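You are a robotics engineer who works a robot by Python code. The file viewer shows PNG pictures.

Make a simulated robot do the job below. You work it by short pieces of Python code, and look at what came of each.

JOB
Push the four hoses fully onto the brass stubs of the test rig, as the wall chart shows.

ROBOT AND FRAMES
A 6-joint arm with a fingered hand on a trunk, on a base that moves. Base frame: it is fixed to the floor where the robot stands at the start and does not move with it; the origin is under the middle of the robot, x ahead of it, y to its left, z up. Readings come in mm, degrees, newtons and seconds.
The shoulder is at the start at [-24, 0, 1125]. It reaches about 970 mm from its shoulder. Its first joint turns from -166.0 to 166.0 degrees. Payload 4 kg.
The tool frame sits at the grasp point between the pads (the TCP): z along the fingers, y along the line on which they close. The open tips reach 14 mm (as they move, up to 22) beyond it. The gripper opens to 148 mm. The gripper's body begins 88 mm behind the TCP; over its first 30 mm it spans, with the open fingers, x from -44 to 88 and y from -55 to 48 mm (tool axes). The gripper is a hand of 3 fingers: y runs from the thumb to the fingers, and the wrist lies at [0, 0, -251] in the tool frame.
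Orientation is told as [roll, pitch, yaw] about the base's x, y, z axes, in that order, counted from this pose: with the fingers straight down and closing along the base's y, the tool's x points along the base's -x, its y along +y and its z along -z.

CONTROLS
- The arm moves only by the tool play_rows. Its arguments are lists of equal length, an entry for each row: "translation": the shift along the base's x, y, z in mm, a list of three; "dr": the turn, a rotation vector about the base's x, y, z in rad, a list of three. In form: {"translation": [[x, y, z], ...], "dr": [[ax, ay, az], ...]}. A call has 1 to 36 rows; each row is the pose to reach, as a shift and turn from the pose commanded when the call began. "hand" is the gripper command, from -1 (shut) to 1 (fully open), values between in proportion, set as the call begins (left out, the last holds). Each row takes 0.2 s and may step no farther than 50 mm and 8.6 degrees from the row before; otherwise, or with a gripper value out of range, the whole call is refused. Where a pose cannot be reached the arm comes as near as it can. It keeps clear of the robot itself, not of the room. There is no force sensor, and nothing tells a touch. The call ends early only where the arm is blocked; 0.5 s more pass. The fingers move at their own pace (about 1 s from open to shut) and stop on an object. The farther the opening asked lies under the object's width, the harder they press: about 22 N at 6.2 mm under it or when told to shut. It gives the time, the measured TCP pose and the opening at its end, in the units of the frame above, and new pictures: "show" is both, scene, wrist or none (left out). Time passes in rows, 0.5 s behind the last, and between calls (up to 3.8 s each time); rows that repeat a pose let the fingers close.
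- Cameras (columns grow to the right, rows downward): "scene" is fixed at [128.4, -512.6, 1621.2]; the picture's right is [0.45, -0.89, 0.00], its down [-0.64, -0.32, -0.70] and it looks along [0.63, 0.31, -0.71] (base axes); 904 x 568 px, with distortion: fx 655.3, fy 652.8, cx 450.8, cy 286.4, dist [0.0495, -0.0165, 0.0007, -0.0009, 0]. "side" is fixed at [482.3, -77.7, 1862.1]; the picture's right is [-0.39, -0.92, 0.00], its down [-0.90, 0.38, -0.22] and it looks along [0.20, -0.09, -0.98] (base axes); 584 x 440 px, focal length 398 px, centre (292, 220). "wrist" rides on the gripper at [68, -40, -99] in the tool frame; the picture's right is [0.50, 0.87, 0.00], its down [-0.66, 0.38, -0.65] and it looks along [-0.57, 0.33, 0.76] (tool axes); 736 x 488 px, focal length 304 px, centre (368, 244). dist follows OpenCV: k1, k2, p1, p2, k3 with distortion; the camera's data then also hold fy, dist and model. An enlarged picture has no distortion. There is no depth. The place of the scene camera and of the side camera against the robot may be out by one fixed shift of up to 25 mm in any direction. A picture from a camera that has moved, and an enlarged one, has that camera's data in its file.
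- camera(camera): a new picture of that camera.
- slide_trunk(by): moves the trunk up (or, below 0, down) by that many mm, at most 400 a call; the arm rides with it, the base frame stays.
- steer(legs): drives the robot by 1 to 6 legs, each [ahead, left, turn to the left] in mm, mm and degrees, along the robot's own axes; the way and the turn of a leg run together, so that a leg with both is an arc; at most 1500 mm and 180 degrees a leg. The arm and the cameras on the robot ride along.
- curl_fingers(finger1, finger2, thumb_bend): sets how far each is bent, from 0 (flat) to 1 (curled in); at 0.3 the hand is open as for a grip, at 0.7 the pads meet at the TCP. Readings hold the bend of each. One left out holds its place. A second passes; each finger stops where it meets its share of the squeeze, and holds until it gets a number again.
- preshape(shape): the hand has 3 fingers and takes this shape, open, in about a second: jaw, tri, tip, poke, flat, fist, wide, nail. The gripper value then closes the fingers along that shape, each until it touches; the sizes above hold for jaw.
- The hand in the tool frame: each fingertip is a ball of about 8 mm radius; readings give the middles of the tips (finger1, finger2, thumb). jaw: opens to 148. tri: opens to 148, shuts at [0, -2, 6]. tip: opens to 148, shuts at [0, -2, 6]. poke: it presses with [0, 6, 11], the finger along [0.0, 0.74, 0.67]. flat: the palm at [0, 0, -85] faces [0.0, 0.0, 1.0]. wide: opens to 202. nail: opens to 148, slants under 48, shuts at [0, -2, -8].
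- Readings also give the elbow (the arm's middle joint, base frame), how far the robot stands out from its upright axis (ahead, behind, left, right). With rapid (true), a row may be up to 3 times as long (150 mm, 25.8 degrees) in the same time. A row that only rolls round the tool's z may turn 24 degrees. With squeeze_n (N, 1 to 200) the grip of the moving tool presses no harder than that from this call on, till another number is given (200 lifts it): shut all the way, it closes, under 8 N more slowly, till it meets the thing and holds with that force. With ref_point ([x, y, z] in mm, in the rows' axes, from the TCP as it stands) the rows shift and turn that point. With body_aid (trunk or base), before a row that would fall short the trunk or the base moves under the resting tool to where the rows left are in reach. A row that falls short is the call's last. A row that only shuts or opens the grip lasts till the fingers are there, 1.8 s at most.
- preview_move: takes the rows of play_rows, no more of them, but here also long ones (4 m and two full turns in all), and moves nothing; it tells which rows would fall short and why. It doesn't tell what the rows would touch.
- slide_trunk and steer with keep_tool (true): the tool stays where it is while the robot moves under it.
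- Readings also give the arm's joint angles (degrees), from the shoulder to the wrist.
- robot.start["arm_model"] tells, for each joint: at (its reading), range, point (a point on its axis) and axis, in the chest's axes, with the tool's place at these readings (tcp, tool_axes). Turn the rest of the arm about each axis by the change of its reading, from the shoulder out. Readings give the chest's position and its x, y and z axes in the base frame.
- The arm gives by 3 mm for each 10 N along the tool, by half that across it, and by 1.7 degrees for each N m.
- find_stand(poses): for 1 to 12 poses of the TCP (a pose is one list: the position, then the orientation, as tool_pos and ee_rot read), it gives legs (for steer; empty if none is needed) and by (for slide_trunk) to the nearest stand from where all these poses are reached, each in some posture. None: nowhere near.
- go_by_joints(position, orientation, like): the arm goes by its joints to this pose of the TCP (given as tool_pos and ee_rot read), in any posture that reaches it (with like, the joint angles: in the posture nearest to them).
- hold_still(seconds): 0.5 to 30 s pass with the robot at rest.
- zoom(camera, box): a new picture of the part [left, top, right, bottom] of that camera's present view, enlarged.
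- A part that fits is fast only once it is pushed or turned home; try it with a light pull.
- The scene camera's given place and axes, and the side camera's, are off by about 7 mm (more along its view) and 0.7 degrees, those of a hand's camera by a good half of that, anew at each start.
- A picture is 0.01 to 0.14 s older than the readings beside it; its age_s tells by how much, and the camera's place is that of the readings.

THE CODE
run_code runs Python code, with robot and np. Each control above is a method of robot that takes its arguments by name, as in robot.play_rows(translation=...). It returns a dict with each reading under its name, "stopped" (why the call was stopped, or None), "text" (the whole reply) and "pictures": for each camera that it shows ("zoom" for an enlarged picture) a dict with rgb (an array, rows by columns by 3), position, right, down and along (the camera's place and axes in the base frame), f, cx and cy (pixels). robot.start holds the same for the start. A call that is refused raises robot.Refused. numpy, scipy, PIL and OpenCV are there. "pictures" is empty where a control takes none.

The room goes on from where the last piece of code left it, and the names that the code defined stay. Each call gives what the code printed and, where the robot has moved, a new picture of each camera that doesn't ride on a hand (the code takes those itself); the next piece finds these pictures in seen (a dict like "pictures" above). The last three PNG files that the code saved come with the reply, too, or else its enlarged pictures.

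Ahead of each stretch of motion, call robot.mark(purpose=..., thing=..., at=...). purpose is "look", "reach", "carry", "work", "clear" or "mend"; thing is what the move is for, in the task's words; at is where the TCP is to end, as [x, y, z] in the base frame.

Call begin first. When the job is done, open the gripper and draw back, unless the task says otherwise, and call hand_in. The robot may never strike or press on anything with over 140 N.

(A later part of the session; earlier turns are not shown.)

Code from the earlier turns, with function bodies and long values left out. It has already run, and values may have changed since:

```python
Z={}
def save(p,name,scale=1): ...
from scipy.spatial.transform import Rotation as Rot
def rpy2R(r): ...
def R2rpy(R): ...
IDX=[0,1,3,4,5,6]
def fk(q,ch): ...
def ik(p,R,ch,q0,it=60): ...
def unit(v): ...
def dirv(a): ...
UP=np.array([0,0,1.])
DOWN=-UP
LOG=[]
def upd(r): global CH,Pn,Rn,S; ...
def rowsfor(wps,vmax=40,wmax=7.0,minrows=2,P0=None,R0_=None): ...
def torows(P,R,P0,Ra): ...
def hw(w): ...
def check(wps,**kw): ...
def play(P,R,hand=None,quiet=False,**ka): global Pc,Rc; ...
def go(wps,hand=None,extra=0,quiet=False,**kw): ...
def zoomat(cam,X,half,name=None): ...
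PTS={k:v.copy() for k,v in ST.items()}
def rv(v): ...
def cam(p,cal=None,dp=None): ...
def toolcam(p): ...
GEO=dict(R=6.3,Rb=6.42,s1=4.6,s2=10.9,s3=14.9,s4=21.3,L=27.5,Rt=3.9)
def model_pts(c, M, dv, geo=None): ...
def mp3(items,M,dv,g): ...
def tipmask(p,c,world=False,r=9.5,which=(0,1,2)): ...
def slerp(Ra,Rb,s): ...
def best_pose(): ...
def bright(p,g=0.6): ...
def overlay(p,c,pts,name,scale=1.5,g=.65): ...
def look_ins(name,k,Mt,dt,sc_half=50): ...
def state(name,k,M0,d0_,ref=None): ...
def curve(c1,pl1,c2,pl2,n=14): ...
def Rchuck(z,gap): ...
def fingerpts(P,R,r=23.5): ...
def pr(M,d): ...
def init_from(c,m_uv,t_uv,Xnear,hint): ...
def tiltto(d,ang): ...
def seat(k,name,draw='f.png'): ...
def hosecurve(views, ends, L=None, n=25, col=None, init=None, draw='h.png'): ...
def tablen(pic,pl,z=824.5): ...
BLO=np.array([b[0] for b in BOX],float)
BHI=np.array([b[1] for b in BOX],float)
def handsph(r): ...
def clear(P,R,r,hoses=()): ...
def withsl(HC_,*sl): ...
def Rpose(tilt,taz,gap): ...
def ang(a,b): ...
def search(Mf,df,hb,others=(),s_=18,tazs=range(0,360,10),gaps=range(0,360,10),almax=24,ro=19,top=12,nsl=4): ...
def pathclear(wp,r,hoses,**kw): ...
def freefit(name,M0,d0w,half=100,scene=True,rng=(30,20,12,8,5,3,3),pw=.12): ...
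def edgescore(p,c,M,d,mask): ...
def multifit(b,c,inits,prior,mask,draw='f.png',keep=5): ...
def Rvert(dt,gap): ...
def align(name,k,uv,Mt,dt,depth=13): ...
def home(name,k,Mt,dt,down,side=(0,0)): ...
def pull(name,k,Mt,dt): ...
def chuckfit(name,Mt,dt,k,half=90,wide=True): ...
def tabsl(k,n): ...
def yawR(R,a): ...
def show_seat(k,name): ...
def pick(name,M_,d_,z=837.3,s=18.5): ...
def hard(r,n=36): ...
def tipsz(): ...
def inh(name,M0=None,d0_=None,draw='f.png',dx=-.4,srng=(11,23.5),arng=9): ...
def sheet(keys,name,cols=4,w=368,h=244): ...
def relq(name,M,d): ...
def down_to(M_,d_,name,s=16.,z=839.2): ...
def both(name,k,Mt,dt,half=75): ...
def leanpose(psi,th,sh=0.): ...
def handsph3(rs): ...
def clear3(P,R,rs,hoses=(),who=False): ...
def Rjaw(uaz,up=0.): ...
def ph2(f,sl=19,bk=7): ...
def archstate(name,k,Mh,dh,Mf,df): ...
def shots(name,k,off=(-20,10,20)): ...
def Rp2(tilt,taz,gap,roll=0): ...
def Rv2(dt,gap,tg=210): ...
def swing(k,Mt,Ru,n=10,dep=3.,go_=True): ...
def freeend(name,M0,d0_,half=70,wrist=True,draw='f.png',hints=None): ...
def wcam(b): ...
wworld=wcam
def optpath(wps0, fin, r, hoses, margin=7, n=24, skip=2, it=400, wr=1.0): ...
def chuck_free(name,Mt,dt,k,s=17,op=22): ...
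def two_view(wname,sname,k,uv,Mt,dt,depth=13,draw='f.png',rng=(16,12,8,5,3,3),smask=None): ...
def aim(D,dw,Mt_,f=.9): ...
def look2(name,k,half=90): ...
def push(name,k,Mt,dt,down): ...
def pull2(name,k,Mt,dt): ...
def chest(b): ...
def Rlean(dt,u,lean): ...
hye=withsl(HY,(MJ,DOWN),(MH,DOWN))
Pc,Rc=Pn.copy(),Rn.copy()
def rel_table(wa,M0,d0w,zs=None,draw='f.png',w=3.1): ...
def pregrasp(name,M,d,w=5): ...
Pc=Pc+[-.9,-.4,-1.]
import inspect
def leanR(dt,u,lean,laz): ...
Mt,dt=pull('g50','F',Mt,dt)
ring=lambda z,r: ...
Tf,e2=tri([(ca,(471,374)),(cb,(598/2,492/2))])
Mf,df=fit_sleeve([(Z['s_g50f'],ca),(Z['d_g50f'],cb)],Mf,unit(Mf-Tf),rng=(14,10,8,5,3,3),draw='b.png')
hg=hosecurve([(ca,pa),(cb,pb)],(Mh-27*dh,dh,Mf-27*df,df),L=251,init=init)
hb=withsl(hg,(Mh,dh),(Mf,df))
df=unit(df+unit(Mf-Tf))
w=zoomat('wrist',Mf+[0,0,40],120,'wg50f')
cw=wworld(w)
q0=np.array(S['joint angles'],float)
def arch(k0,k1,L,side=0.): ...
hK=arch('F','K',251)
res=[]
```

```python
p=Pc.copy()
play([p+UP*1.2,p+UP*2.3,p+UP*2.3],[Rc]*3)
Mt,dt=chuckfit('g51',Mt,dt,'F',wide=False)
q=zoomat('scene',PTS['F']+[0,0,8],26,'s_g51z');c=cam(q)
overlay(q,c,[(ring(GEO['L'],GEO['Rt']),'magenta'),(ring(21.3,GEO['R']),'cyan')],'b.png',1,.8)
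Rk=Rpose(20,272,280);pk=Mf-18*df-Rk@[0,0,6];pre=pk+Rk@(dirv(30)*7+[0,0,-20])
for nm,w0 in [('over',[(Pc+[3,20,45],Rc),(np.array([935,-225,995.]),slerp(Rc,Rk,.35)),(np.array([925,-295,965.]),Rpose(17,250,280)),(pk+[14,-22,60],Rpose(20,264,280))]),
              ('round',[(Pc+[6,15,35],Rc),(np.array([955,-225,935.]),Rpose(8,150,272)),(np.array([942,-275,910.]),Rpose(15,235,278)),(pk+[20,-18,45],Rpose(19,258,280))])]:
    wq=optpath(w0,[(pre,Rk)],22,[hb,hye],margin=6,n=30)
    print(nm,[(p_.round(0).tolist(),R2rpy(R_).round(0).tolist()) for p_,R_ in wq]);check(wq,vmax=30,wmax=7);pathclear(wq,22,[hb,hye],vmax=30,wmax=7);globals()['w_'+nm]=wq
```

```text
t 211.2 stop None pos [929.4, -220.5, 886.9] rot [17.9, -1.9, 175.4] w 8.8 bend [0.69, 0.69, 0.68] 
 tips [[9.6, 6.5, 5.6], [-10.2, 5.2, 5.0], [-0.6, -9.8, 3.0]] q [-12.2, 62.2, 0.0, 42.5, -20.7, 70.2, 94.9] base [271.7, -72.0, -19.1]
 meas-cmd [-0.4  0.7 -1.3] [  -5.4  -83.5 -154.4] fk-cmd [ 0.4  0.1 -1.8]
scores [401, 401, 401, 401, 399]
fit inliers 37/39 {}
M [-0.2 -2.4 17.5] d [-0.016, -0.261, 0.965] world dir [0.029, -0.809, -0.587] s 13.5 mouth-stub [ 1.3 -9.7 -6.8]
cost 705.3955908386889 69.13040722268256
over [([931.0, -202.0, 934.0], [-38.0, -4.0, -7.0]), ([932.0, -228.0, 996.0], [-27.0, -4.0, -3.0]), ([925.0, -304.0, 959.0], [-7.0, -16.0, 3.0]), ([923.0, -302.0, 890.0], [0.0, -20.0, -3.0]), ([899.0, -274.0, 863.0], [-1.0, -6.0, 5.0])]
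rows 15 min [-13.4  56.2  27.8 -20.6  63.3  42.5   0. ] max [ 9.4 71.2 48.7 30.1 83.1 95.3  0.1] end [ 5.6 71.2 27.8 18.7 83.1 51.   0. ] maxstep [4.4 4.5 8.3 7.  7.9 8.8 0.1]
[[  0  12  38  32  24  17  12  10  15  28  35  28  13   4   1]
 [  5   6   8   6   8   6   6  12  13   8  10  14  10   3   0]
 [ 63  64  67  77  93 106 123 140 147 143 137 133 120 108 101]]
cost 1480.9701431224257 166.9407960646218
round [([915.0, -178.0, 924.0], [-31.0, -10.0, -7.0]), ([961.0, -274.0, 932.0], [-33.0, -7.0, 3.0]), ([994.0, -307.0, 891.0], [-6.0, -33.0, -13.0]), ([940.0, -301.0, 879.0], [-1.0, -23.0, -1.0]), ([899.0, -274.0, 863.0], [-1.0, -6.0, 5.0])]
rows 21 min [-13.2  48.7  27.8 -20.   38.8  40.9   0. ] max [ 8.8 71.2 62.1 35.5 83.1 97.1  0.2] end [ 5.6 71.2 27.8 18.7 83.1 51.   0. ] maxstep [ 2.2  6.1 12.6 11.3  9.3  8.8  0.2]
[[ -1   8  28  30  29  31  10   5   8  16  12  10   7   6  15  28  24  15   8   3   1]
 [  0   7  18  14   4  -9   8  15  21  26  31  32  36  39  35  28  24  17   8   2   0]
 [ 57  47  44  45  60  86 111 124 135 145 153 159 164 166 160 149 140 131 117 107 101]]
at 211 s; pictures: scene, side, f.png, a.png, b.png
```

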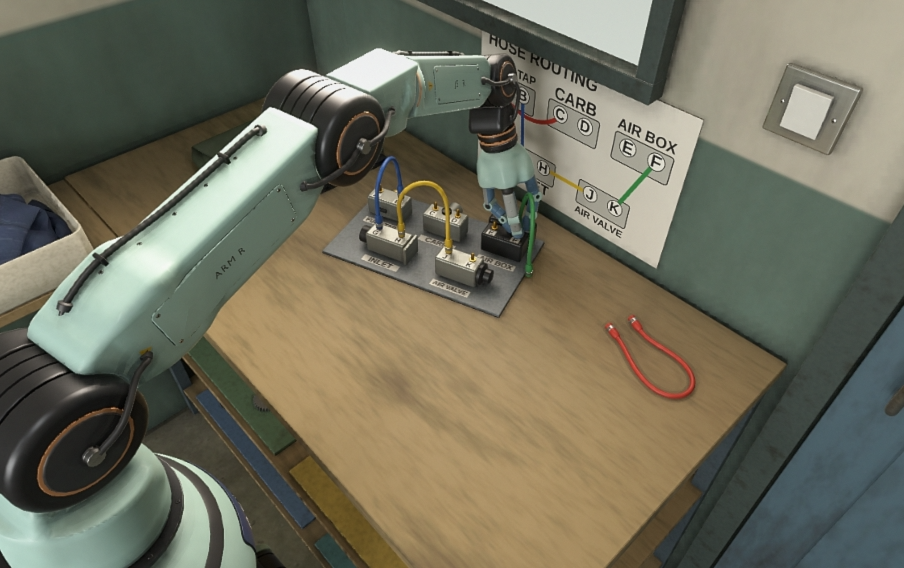

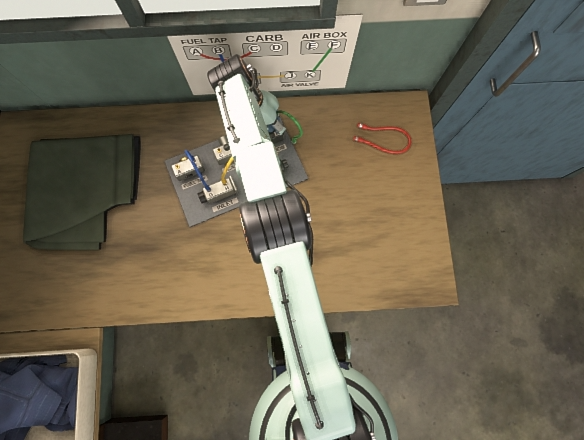

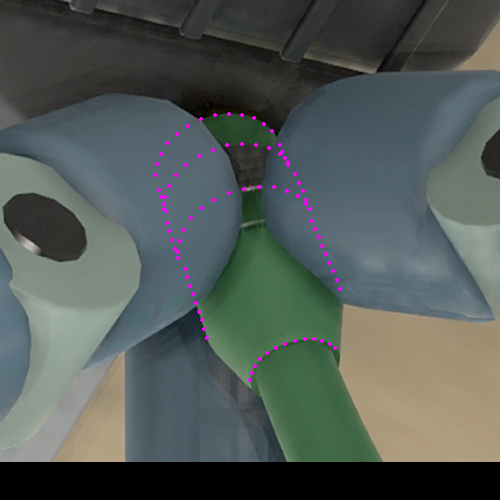

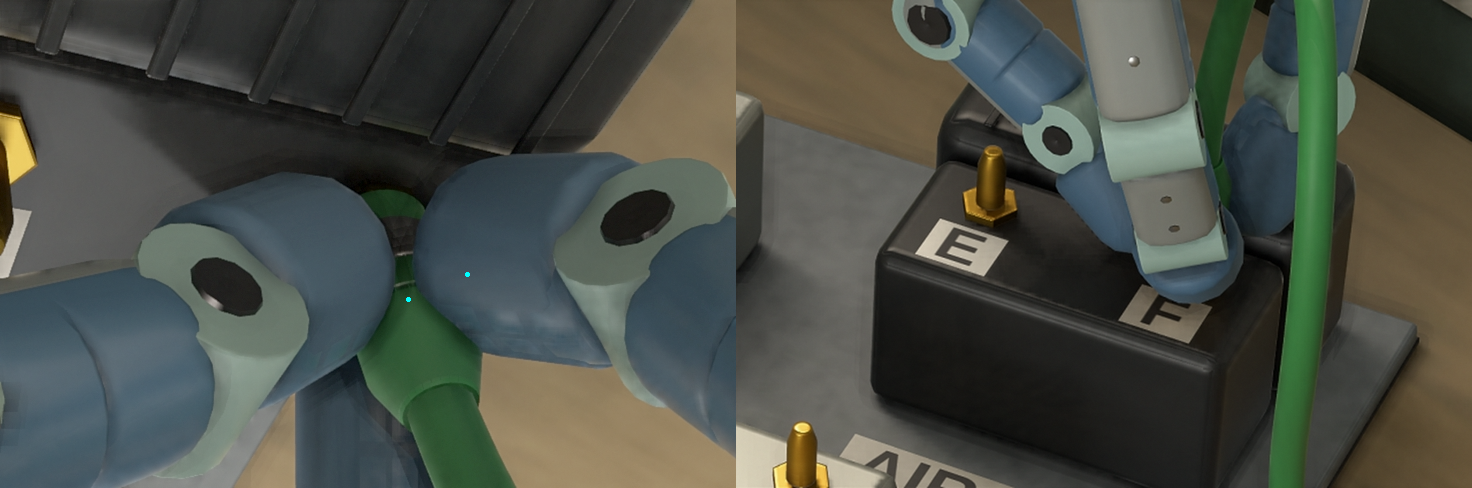

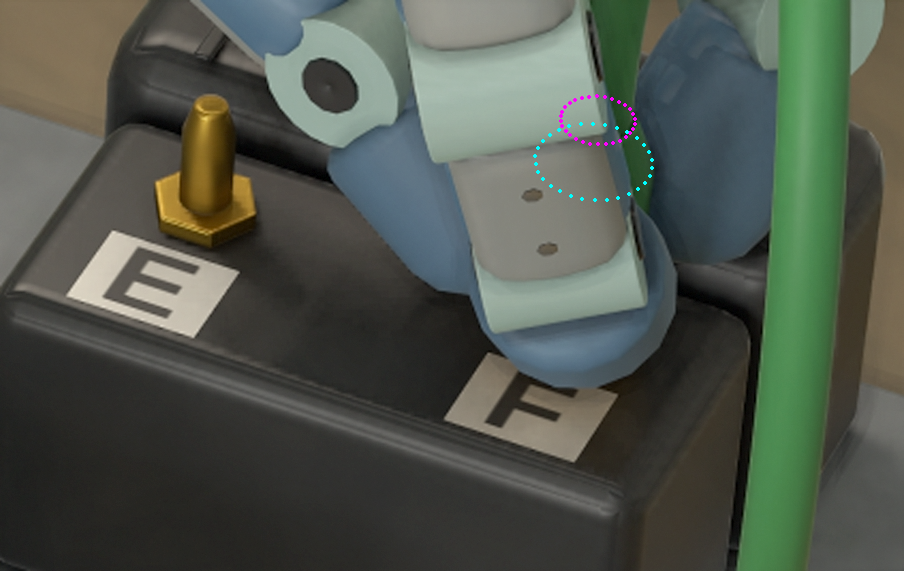

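```python
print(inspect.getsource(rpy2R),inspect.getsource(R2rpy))
R0=np.diag([-1.,1,-1]);upd(S);LOG.pop()
print(np.degrees(Rot.from_matrix(Rn@Rc.T).as_rotvec()),best_pose()+Rn@Mt-PTS['F'],Rn@dt)
import types
used=set()
def walk(co):
    used.update(co.co_names)
    for k in co.co_consts:
        if isinstance(k,types.CodeType):walk(k)
for n_,v_ in list(globals().items()):
    if isinstance(v_,types.FunctionType) and v_.__globals__ is globals() and n_!='walk':walk(v_.__code__)
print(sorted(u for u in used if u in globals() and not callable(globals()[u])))
for nm in('over',):
    print([(p_.round(0).tolist(),R2rpy(R_).round(0).tolist()) for p_,R_ in w_over])
```

```text
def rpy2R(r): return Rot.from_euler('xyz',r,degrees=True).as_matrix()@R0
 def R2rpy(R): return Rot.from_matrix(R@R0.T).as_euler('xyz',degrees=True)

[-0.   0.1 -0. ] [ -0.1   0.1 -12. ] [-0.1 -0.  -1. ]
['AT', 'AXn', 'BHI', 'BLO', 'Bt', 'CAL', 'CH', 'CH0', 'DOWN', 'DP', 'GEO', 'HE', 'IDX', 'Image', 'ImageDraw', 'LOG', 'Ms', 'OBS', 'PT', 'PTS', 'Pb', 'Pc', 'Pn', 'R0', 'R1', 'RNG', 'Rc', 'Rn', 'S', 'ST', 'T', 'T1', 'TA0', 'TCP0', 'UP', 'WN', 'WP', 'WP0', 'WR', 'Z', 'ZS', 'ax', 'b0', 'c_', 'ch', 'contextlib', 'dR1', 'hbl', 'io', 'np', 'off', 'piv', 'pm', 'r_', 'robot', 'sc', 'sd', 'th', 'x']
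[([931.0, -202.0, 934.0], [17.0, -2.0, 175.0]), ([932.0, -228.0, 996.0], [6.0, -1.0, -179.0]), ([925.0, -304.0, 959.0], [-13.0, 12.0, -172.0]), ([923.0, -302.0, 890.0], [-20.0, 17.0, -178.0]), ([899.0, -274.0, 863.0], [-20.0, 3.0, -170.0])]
at 211 s; pictures: none, as the robot has not moved
```

```python
def who(P,R,r,h):
    H_=handsph(r)[0];X=H_[:,:3]@R.T+P
    dd=np.linalg.norm(np.maximum(np.maximum(BLO[None]-X[:,None],X[:,None]-BHI[None]),0),axis=2)-H_[:,3:4];i,j=np.unravel_index(dd.argmin(),dd.shape)
    d2=np.linalg.norm(X[:,None]-h[None,:,:3],axis=2)-H_[:,3:4]-h[None,:,3];k,l=np.unravel_index(d2.argmin(),d2.shape)
    return 'box %.1f sph %d box %d | hose %.1f sph %d %s'%(dd.min(),i,j,d2.min(),k,h[l,:3].round(0))
for rr in(19,22):
  for o in([0,0,0],[0,0,-10],[0,0,-20],[6,3.5,-20],[3,6,-18],[0,7,-18],[0,10,-18],[3,9,-12]):
    print(rr,o,who(pk+Rk@o,Rk,rr,hb))
```

```text
19 [0, 0, 0] box 6.0 sph 10 box 13 | hose -1.5 sph 38 [ 868. -267.  943.]
19 [0, 0, -10] box 12.4 sph 21 box 5 | hose -3.5 sph 39 [ 877. -262.  963.]
19 [0, 0, -20] box 13.9 sph 20 box 5 | hose -6.1 sph 29 [ 881. -261.  966.]
19 [6, 3.5, -20] box 9.6 sph 20 box 5 | hose -0.4 sph 29 [ 885. -259.  968.]
19 [3, 6, -18] box 11.7 sph 21 box 5 | hose -2.4 sph 20 [ 889. -262.  854.]
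19 [0, 7, -18] box 14.6 sph 21 box 5 | hose -4.3 sph 20 [ 886. -263.  864.]
19 [0, 10, -18] box 15.3 sph 21 box 5 | hose -6.3 sph 20 [ 889. -262.  854.]
19 [3, 9, -12] box 10.7 sph 21 box 5 | hose -5.6 sph 20 [ 889. -262.  854.]
22 [0, 0, 0] box 5.4 sph 10 box 13 | hose -1.5 sph 38 [ 868. -267.  943.]
22 [0, 0, -10] box 12.6 sph 20 box 5 | hose -3.5 sph 39 [ 877. -262.  963.]
22 [0, 0, -20] box 13.3 sph 20 box 5 | hose -6.1 sph 29 [ 881. -261.  966.]
22 [6, 3.5, -20] box 8.3 sph 20 box 5 | hose -0.4 sph 29 [ 885. -259.  968.]
22 [3, 6, -18] box 11.3 sph 21 box 5 | hose -0.3 sph 20 [ 886. -263.  864.]
22 [0, 7, -18] box 14.1 sph 21 box 5 | hose -2.8 sph 20 [ 886. -263.  864.]
22 [0, 10, -18] box 14.6 sph 21 box 5 | hose -4.3 sph 20 [ 886. -263.  864.]
22 [3, 9, -12] box 9.9 sph 21 box 5 | hose -3.4 sph 20 [ 889. -262.  854.]
at 211 s; pictures: none, as the robot has not moved
```

```python
Rk=Rpose(20.5,274,277);pk=Mf-18*df-Rk@[0,0,6];print(ang(Rk[:,2],df),who(pk,Rk,21,hb))
w0=w_over[:3]+[(np.array([922.,-296,885]),Rpose(22,245,275)),(pk+Rk@[8,3,-9],Rpose(21,268,277))]
wq=optpath(w0,[(pk,Rk)],21,[hb,hye],margin=5.5,n=40)
print([(p_.round(0).tolist(),R2rpy(R_).round(0).tolist()) for p_,R_ in wq]);check(wq,vmax=28,wmax=7);pathclear(wq,21,[hb,hye],vmax=28,wmax=7)
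```

```text
23.271821681472233 box 6.0 sph 10 box 13 | hose 0.1 sph 38 [ 868. -267.  943.]
cost 62.37106300583096 55.45843911562294
[([931.0, -202.0, 934.0], [17.0, -2.0, 175.0]), ([931.0, -229.0, 995.0], [6.0, -1.0, -179.0]), ([927.0, -309.0, 957.0], [-14.0, 12.0, -172.0]), ([919.0, -298.0, 887.0], [-20.0, 11.0, -175.0]), ([900.0, -270.0, 855.0], [-25.0, 5.0, -173.0]), ([892.0, -265.0, 845.0], [-20.0, 1.0, -173.0])]
rows 15 min [-13.4  55.8  29.3 -20.6  70.9  47.9   0. ] max [ 8.3 71.8 43.1 25.5 81.7 95.2  0.2] end [ 5.2 70.2 33.1 19.  79.8 53.4  0. ] maxstep [5.1 5.4 6.6 8.2 5.7 9.6 0.1]
[[  1  12  38  31  24  19  13   9  11  16  16   8   5   6   6]
 [  4   5   7   6   7   6   8  15  18  10  10  13   4   3   0]
 [ 63  65  67  77  94 107 127 147 151 144 136 126 104  95  91]]
at 211 s; pictures: none, as the robot has not moved
```

```python
P_,R_=rowsfor(wq,P0=Pc,R0_=Rc,vmax=28,wmax=7)
robot.mark(purpose='reach',thing='green hose, free end',at=pk.tolist())
play(np.vstack([Pc-.8*UP,P_,P_[-1]]),np.concatenate([[Rc],R_,R_[-1:]]),hand=hw(25),squeeze_n=14)
seat('F','s_Fseat','b.png')
Mt,dt=freefit('g52',Mf,df,half=90,rng=(20,16,12,8,5,3,3))
```

```text
t 215.5 stop None pos [891.7, -264.4, 843.8] rot [-20.5, 1.4, -172.9] w 25.3 bend [0.63, 0.63, 0.63] 
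 tips [[17.7, 10.0, 5.2], [-18.2, 10.0, 6.4], [-0.4, -19.9, 5.8]] q [5.2, 70.4, 0.0, 32.7, 19.1, 79.8, 53.3] base [271.7, -72.0, -19.1]
 meas-cmd [-0.5  0.2 -1.4] [ 0.1 -0.3  0.1] fk-cmd [ 0.9 -0.6 -0. ]
fit inliers 19/25 {}
F mouth-tip [ -0.3   0.7 -15.7] [-0.168, -0.01, -0.986]
fit inliers 55/68 {}
tool M [ 1.9  8.1 21.7] d [0.2, 0.39, 0.9] world [ 894.8 -264.5  821.3] [0.22, -0.03, -0.97] at tips [-1.6  1.3  6. ] s 17.5
at 215 s; pictures: scene, side, b.png, f.png, a.png
```

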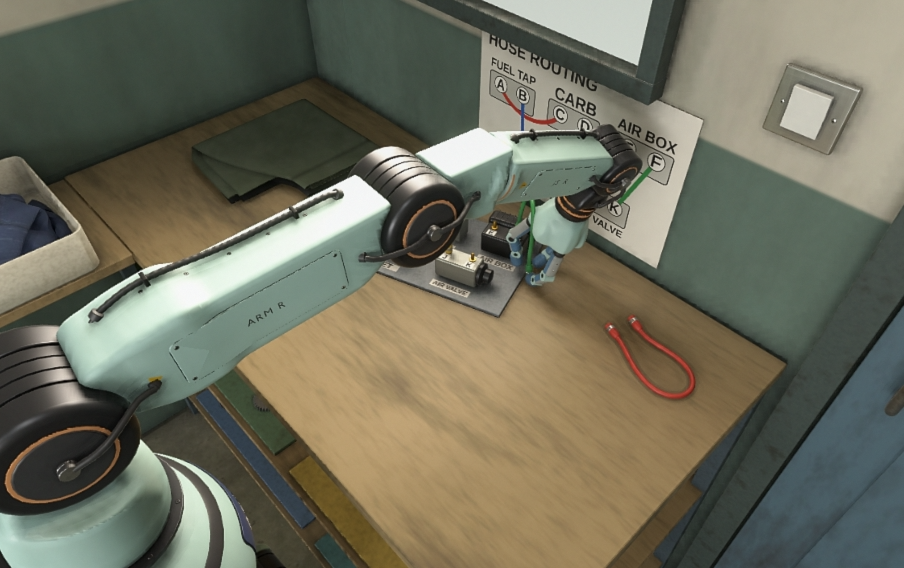

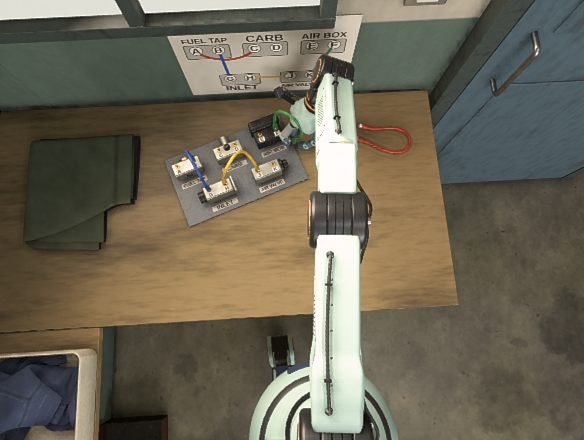

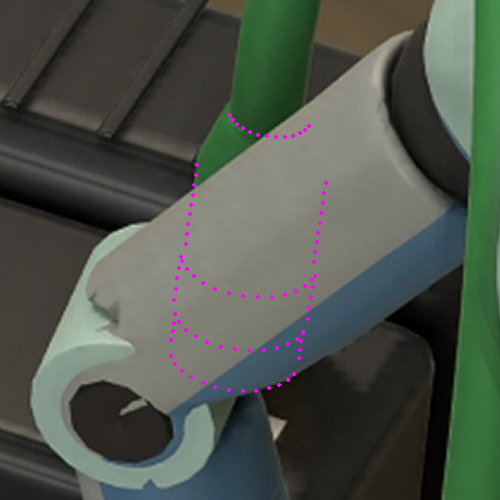

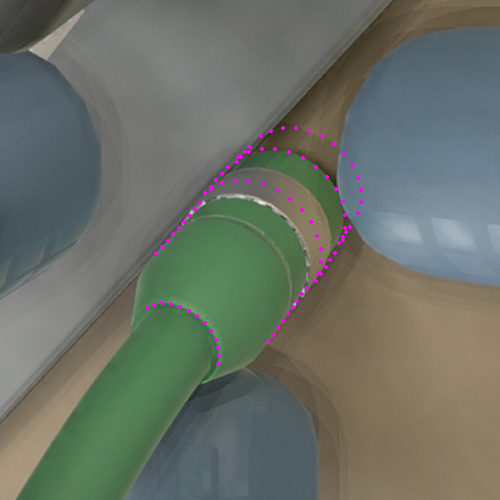

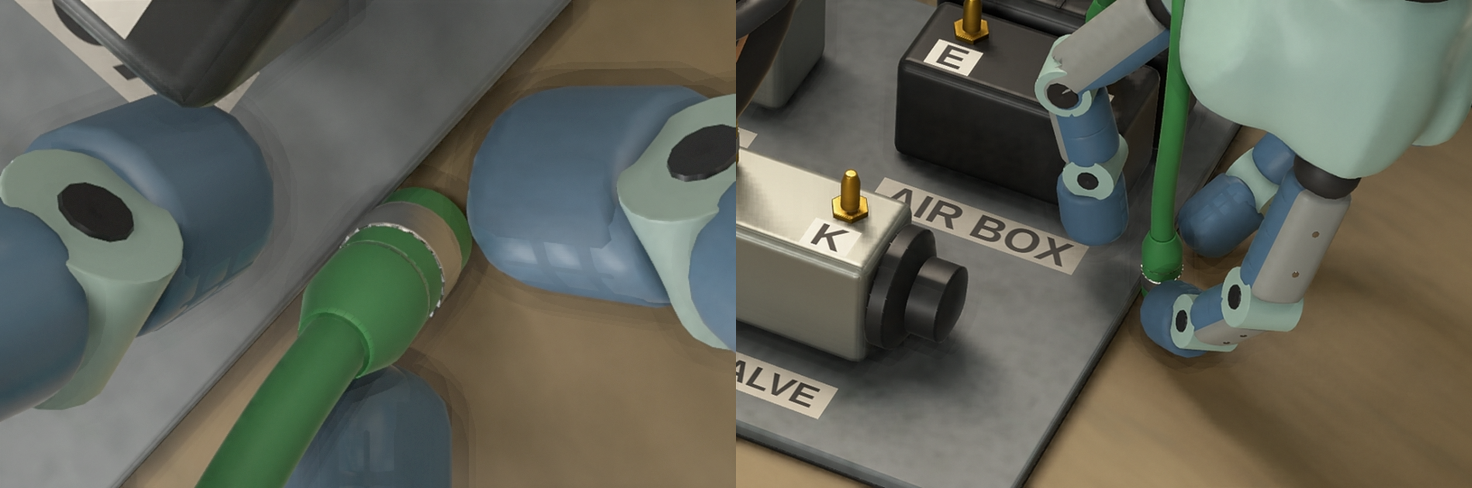

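```python
b=Z['wg52'];c=toolcam(b);P=best_pose()
inits=[(Rn.T@(Mf+[dx,dy,0]-P),Rn.T@unit(DOWN+[ax_,ay_,0])) for dx in np.arange(-2,2.1,.8) for dy in np.arange(-2,2.1,.8) for ax_ in(-.05,0,.05,.1) for ay_ in(-.1,-.05,0,.05)]
Mt,dt=multifit(b,c,inits,lambda M,d:[((P+Rn@M)[2]-821.4)/.4],tipmask(b,c,which=(0,2)))
print('tool',Mt,dt.round(3).tolist(),'alpha %.1f'%ang(dt,[0,0,1]),'world',P+Rn@Mt,(Rn@dt).round(3).tolist(),'at tips',Mt-dt*(Mt[2]-6)/dt[2],'s %.1f'%((Mt[2]-6)/dt[2]))
q=Z['s_g52'];cq=cam(q);Mw=P+Rn@Mt;dw=Rn@dt;overlay(q,cq,[(mp3(model_pts(cq,Mw,dw),Mw,dw,GEO)[0],'magenta')],'b.png',1.3,1)
```

```text
scores [1109, 1108, 1108, 1107, 1106]
fit inliers 78/90 {}
tool [-0.5  7.3 20. ] [0.063, 0.398, 0.915] alpha 23.8 world [ 892.4 -264.7  823.2] [0.093, -0.041, -0.995] at tips [-1.5  1.3  6. ] s 15.2
at 215 s; pictures: f.png, b.png
```

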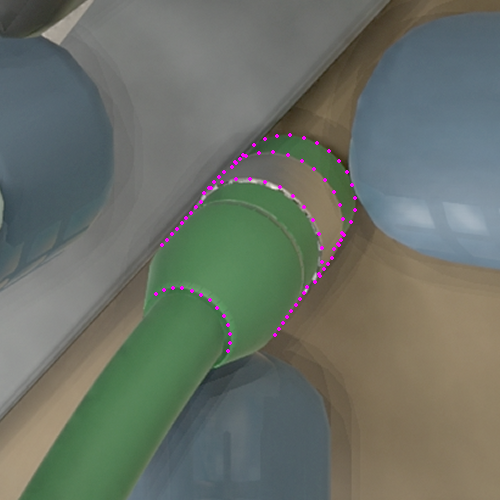

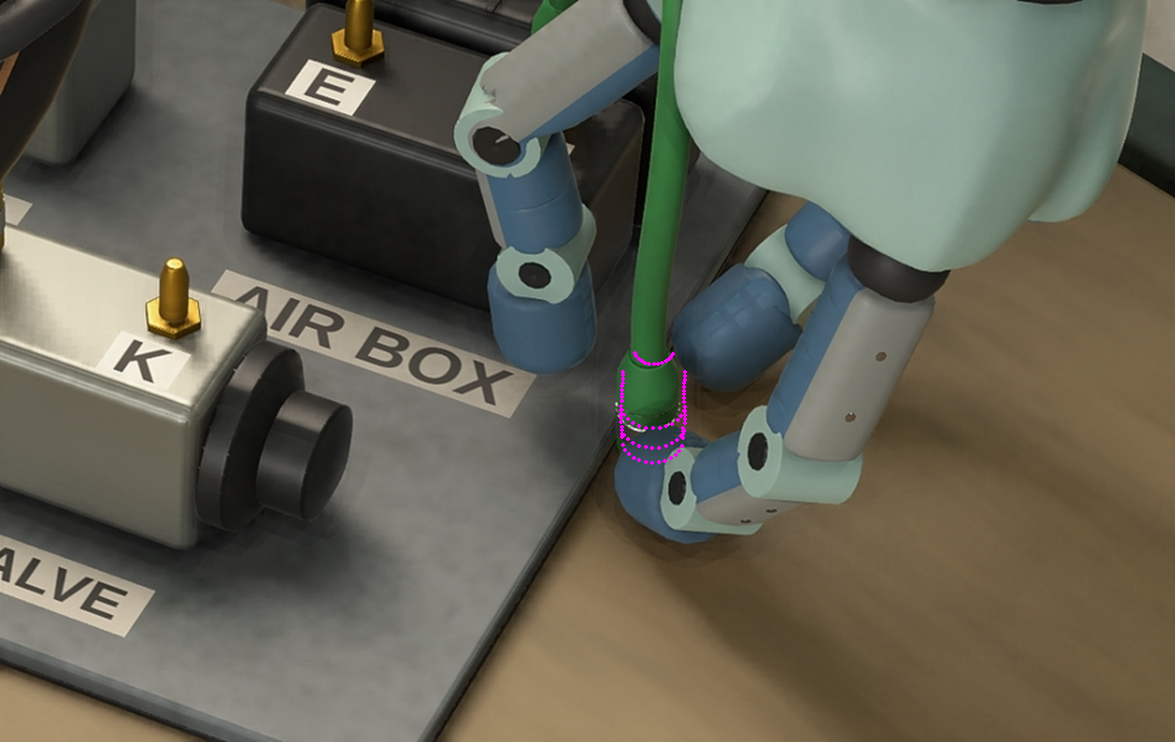

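```python
p=Pc+Rn@[-1.3,1.0,0]+.3*UP
play([p]*3,[Rc]*3,hand=-1,squeeze_n=14)
Mt,dt=chuckfit('g53',Mt+[1.3,-1,0],dt,'K')
q=zoomat('scene',Mf+[0,0,45],80,'s_g53b');save(q,'b.png')
```

```text
t 216.5 stop None pos [891.1, -265.8, 844.7] rot [-20.5, 1.4, -173.0] w 7.9 bend [0.68, 0.68, 0.67] 
 tips [[10.0, 6.2, 6.2], [-10.3, 6.0, 6.5], [-0.5, -12.1, 5.4]] q [5.3, 70.2, 0.0, 33.2, 19.1, 79.6, 53.0] base [271.7, -72.0, -19.1]
 meas-cmd [ 0.  -0.1 -0.4] [ 0.1 -0.3  0. ] fk-cmd [ 0.8 -0.3 -0.4]
scores [457, 456, 396, 388, 349]
fit inliers 43/43 {}
M [-0.   5.7 21.9] d [0.046, 0.341, 0.939] world dir [0.069, 0.018, -0.997] s 16.9 mouth-stub [ 53.4 -82.  -58.8]
at 216 s; pictures: scene, side, f.png, a.png, b.png
```

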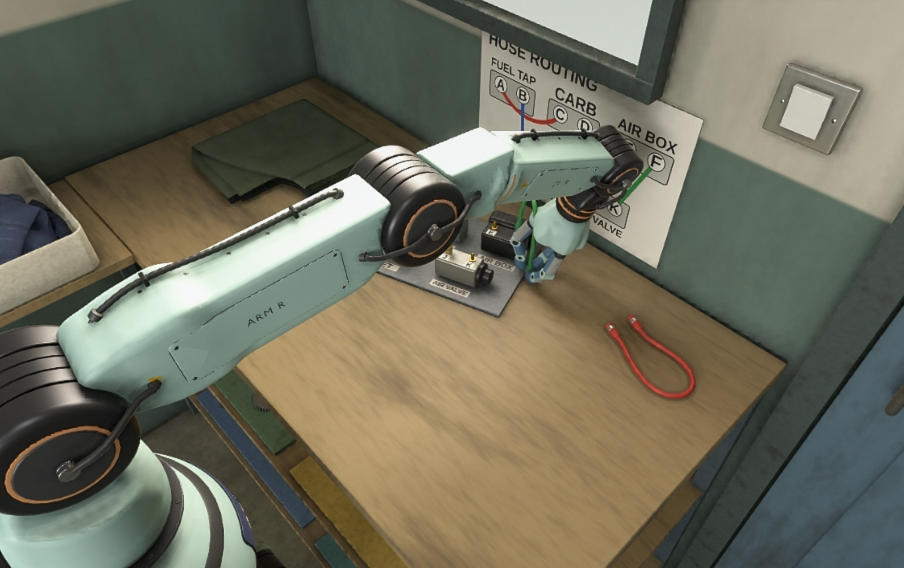

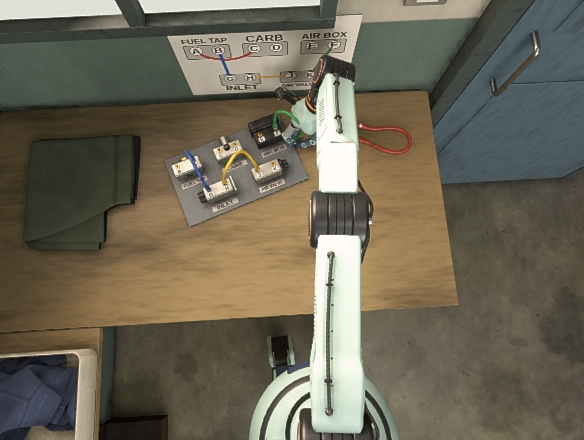

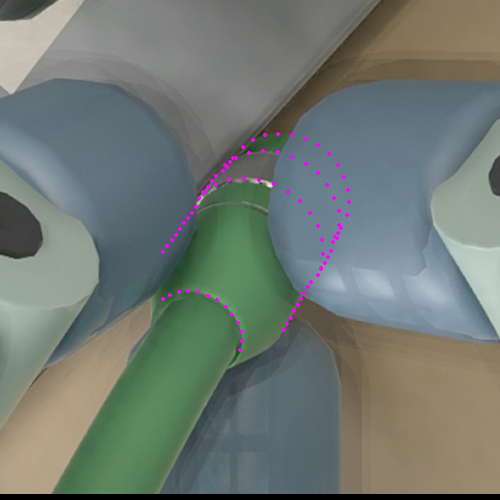

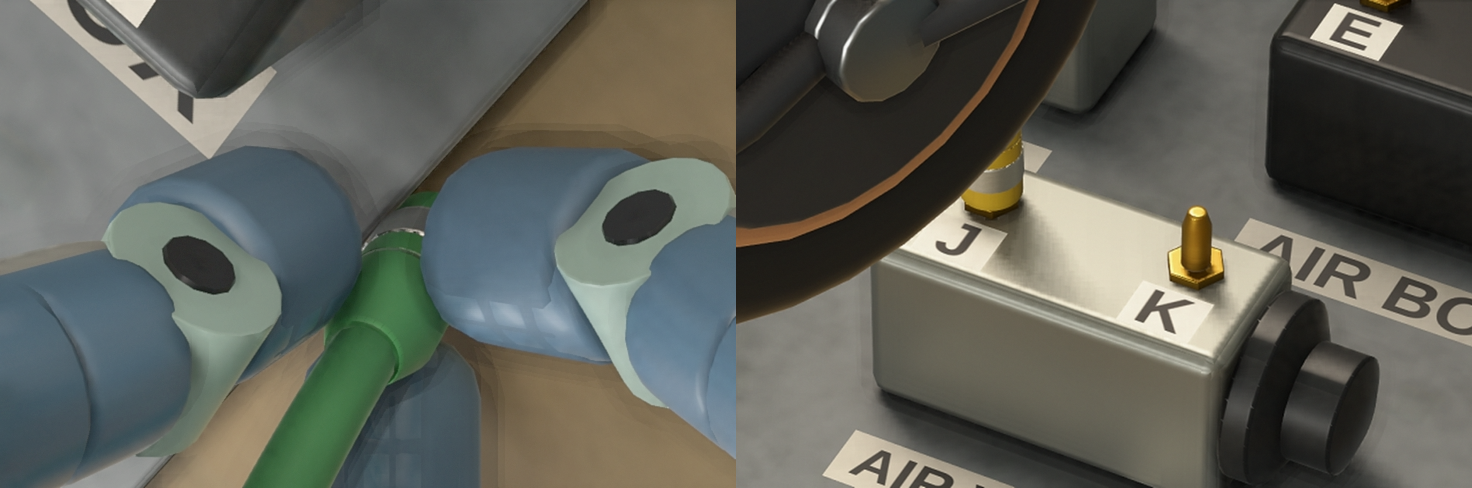

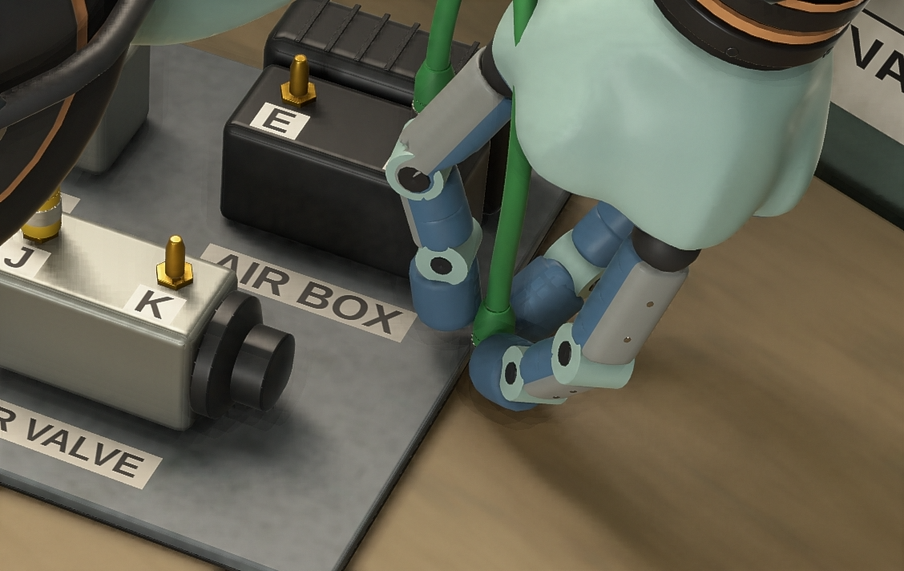

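```python
Ral=rv(np.cross(Rn@dt,DOWN))@Rc;yw=lambda a:rv(UP*np.radians(a))@Ral
mp=[([890,-263,838],-2),([880,-252,876],-16),([856,-215,899],-48),(PTS['K']+[0,0,10.5],-72)]
wq=[(np.array(m,float)-yw(a)@Mt,yw(a)) for m,a in mp]
check(wq,vmax=24,wmax=7);pathclear(wq,12.5,[hye,hb[:8]],vmax=24,wmax=7)
P_,R_=rowsfor(wq,P0=Pc,R0_=Rc,vmax=24,wmax=7);Ms_=P_+R_@Mt
print((np.linalg.norm(np.maximum(np.maximum(BLO[None]-Ms_[:,None],Ms_[:,None]-BHI[None]),0),axis=2).min(1)).round(0))
```

```text
rows 13 min [-0.8 34.5 19.6 16.3 33.3 56.4  0. ] max [  5.1  74.8  95.2  29.2  90.8 114.    0.1] end [ -0.8  34.5  95.2  29.2  33.3 114.    0.1] maxstep [ 1.2  9.9 17.2  2.9  9.6  6.1  0.1]
[[ 1 -5 10 28 36 38 40 38 31 26 21 19 18]
 [97 99 95 90 85 78 71 64 57 49 38 31 27]
 [25 21 20 25 30 34 39 45 51 58 63 64 65]]
[ 7. 20. 29. 34. 38. 36. 36. 36. 33. 24. 16. 12. 10.]
at 216 s; pictures: none, as the robot has not moved
```

```python
R1_=slerp(Rc,Ral,.1);R2_=rv(UP*np.radians(-10))@slerp(Rc,Ral,.5)
wq=[(np.array([888.,-264,838])-R1_@Mt,R1_),(np.array([872.,-252,877])-R2_@Mt,R2_)]+[(np.array(m,float)-yw(a)@Mt,yw(a)) for m,a in [([852,-213,899],-46),(PTS['K']+[0,0,10.5],-72)]]
check(wq,vmax=24,wmax=7);pathclear(wq,12.5,[hye,hb[:8]],vmax=24,wmax=7)
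P_,R_=rowsfor(wq,P0=Pc,R0_=Rc,vmax=24,wmax=7);Ms_=P_+R_@Mt
print((np.linalg.norm(np.maximum(np.maximum(BLO[None]-Ms_[:,None],Ms_[:,None]-BHI[None]),0),axis=2).min(1)).round(0));print(who(Pc,Rc,12.5,hye))
```

```text
rows 13 min [-0.8 34.5 34.1 18.7 33.3 53.3  0. ] max [  5.4  69.1  95.2  29.2  80.1 114.    0.1] end [ -0.8  34.5  95.2  29.2  33.3 114.    0.1] maxstep [ 1.2  7.  10.4  1.3  5.1  6.6  0.1]
[[ 8 12 28 36 37 39 41 36 30 25 21 19 18]
 [96 97 90 84 78 72 66 60 53 46 37 30 27]
 [21 25 36 39 41 44 47 51 56 61 63 64 65]]
[ 8. 22. 37. 36. 33. 33. 35. 36. 30. 22. 15. 12. 10.]
box 7.1 sph 0 box 12 | hose 95.5 sph 25 [ 838. -138.  891.]
at 216 s; pictures: none, as the robot has not moved
```

```python
robot.mark(purpose='carry',thing='green hose, second end to stub K',at=wq[-1][0].tolist())
go(wq,vmax=24,wmax=7,extra=1)
Mt,dt=chuckfit('g54',Mt,dt,'K')
q=zoomat('scene',PTS['K']+[30,-15,45],100,'s_g54b');save(q,'b.png')
```

```text
t 219.5 stop None pos [837.7, -184.1, 914.0] rot [-19.9, -3.1, 115.1] w 8.6 bend [0.69, 0.69, 0.67] 
 tips [[9.3, 6.0, 5.3], [-9.9, 5.5, 5.0], [0.0, -11.4, 6.8]] q [-0.6, 34.7, 0.0, 94.8, 29.0, 33.6, 113.9] base [271.6, -72.0, -19.1]
 meas-cmd [ 0.7 -0.6 -0. ] [0.1 0.1 0.1] fk-cmd [ 0.3 -2.2  0.1]
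scores [371, 371, 371, 371, 371]
fit inliers 35/36 {}
M [-0.1  3.2 21.3] d [0.024, 0.208, 0.978] world dir [0.112, 0.085, -0.99] s 16.0 mouth-stub [ 2.5 -0.4 11.9]
at 220 s; pictures: scene, side, f.png, a.png, b.png
```

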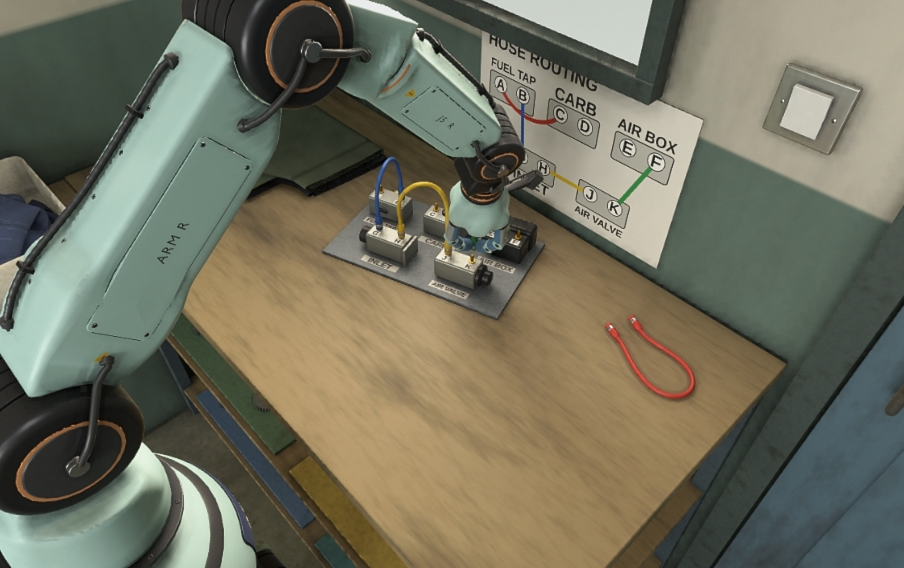

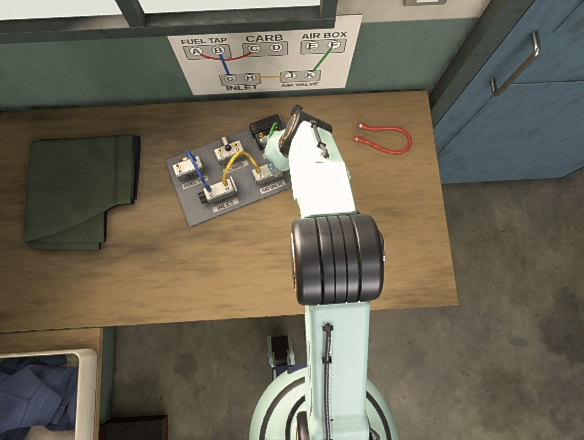

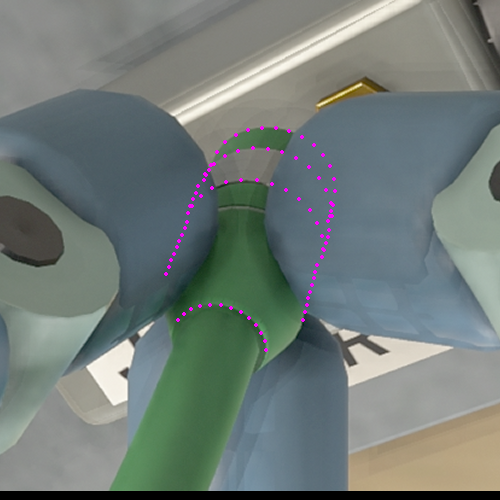

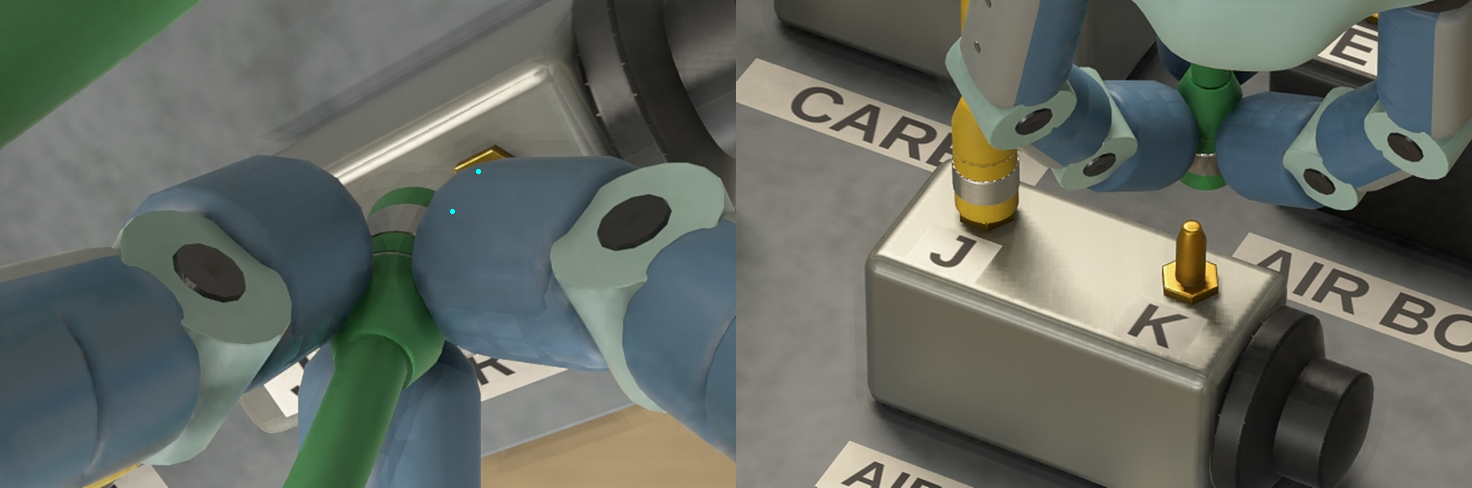

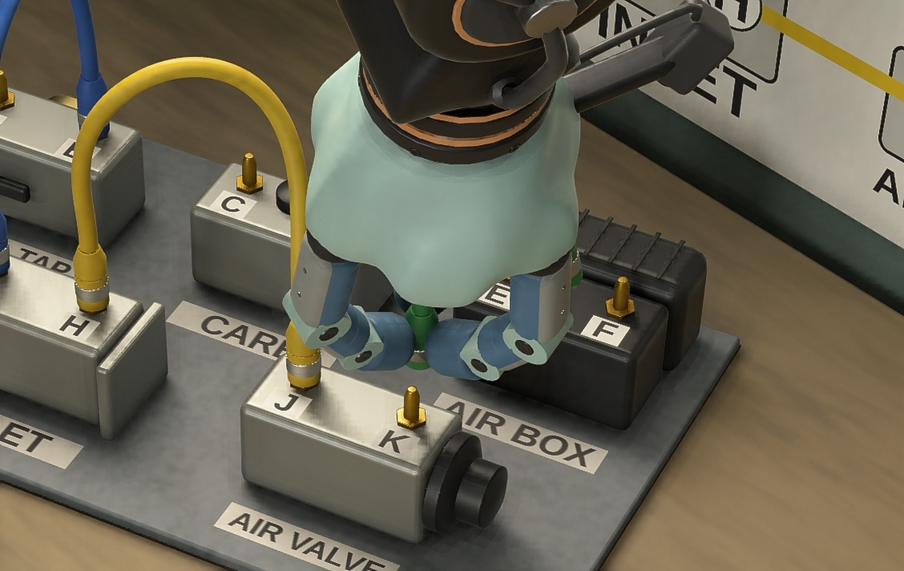

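```python
a=zoomat('scene',PTS['E']+[-25,-10,10],70,'s_g55f');b=zoomat('side',PTS['E']+[-30,-10,30],90,'d_g55f')
save(a,'a.png');save(b,'c.png',2)
w=robot.camera(camera='wrist')['pictures']['wrist'];save(bright(w,.8),'b.png',1.4)
```

```text
at 220 s; pictures: a.png, c.png, b.png
```

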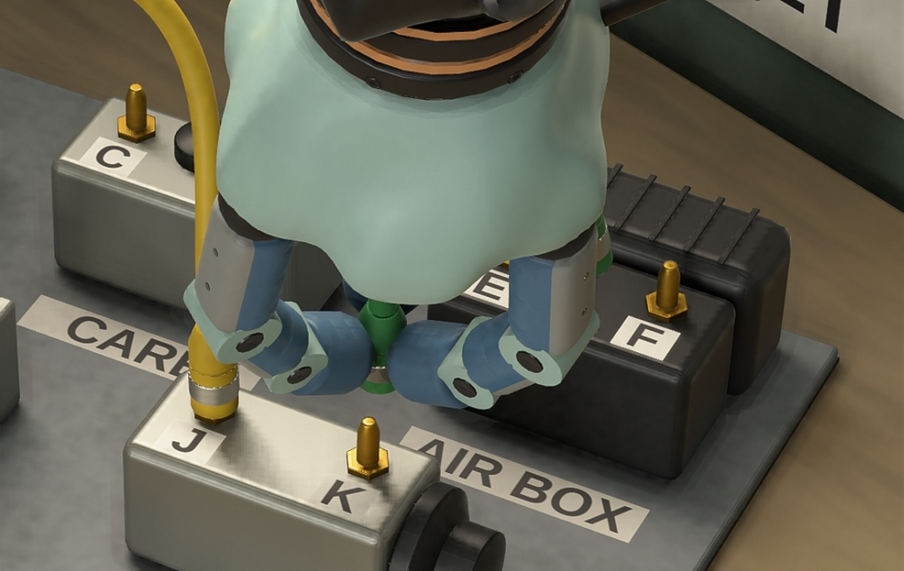

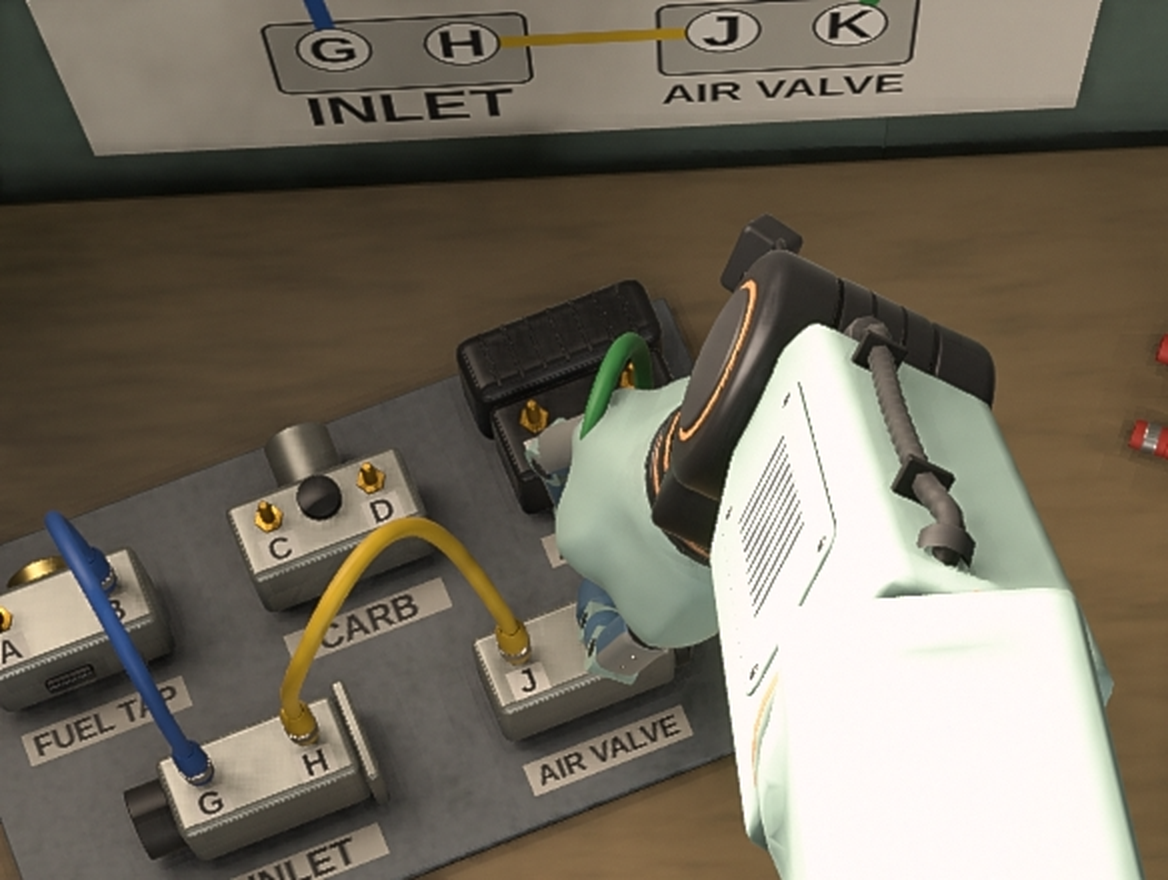

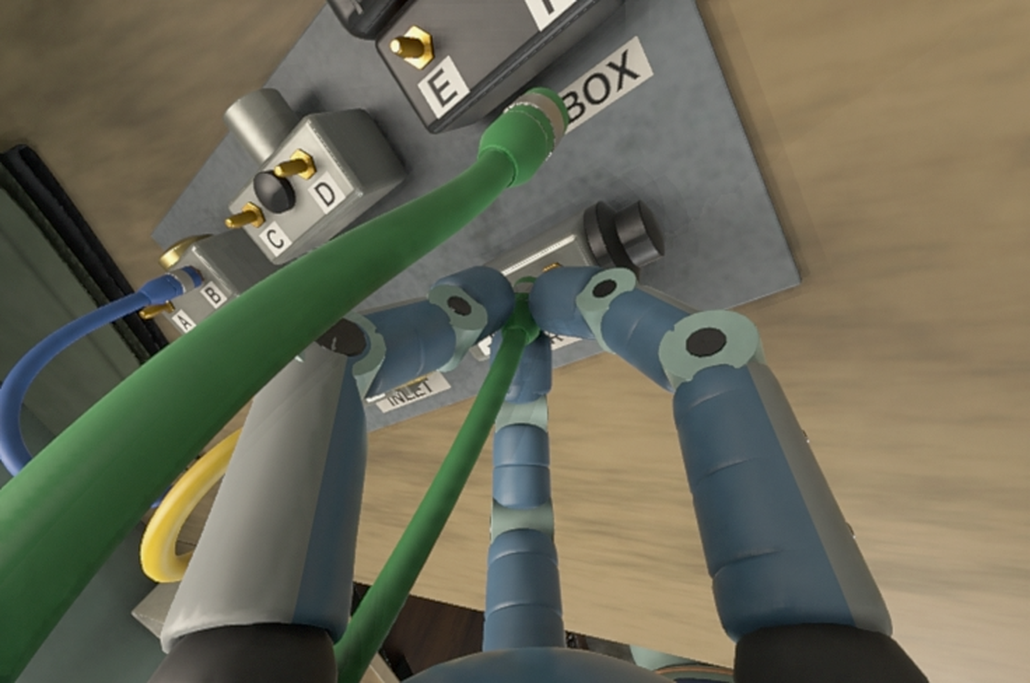

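```python
q0=np.array(S['joint angles'],float)
for e3 in(2,5,10,15,20,30):
    q=q0.copy();q[3]=e3;pts=fk(q,CH)[2];print(e3,round(np.linalg.norm(pts[5]-pts[1]),1),end='; ')
print('\nshoulder',fk(q0,CH)[2][1],S['chest position'],S['chest axes'])
for tilt,taz in[(13,335),(20,335),(13,295)]:
    R=Rpose(tilt,taz,taz-180+120);p=PTS['F']+[0,0,5]
    r=robot.find_stand(poses=[list(map(float,np.r_[p,R2rpy(R)]))]);print(tilt,taz,r['text'][:400])
    wq=[(p,R)];a=torows(np.array([p]),np.array([R]),Pc,Rc)
    try: print('   ',robot.preview_move(**a)['text'][:600])
    except Exception as e: print(e)
```

```text
2 780.0; 5 780.5; 10 780.1; 15 778.3; 20 775.0; 30 764.0; 
shoulder [ 250.3  -60.3 1125.4] [222.2, -50.6, 1129.4] [[0.9366, -0.3244, -0.1322], [0.3273, 0.9449, 0.0], [0.125, -0.0433, 0.9912]]
13 335 legs: None
by: None
    would fall short: row 1 (row 1: the arm is stretched; short by 18.0 mm and 12.0 degrees; no clear posture reaches the last pose from here; it does with the base 100.0 mm ahead and 0.0 to the left; it does with the tool turned by [2.0, -30.0, -3.0] degrees about the base axes; with body_aid the robot looks for a place from which the rows are in reach)
fingertips at the last pose, as now bent (base frame): [[937.0, -229.0, 878.0], [919.0, -230.0, 882.0], [927.0, -212.0, 881.0]]
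20 335 legs: None
by: None
    would fall short: row 1 (row 1: the arm is stretched; short by 29.0 mm and 20.0 degrees; no clear posture reaches the last pose from here; it does with the base 200.0 mm ahead and 0.0 to the left; it does with the tool turned by [1.0, -30.0, -5.0] degrees about the base axes; with body_aid the robot looks for a place from which the rows are in reach)
fingertips at the last pose, as now bent (base frame): [[936.0, -229.0, 877.0], [919.0, -230.0, 883.0], [926.0, -212.0, 882.0]]
13 295 legs: None
by: None
    would fall short: row 1 (row 1: the arm is stretched; short by 7.0 mm and 2.0 degrees; no clear posture reaches the last pose from here; it does with the base 100.0 mm ahead and 0.0 to the left; it does with the tool turned by [5.0, -29.0, -6.0] degrees about the base axes; with body_aid the robot looks for a place from which the rows are in reach)
fingertips at the last pose, as now bent (base frame): [[932.0, -233.0, 878.0], [918.0, -222.0, 882.0], [935.0, -214.0, 881.0]]
at 220 s; pictures: scene, side
```

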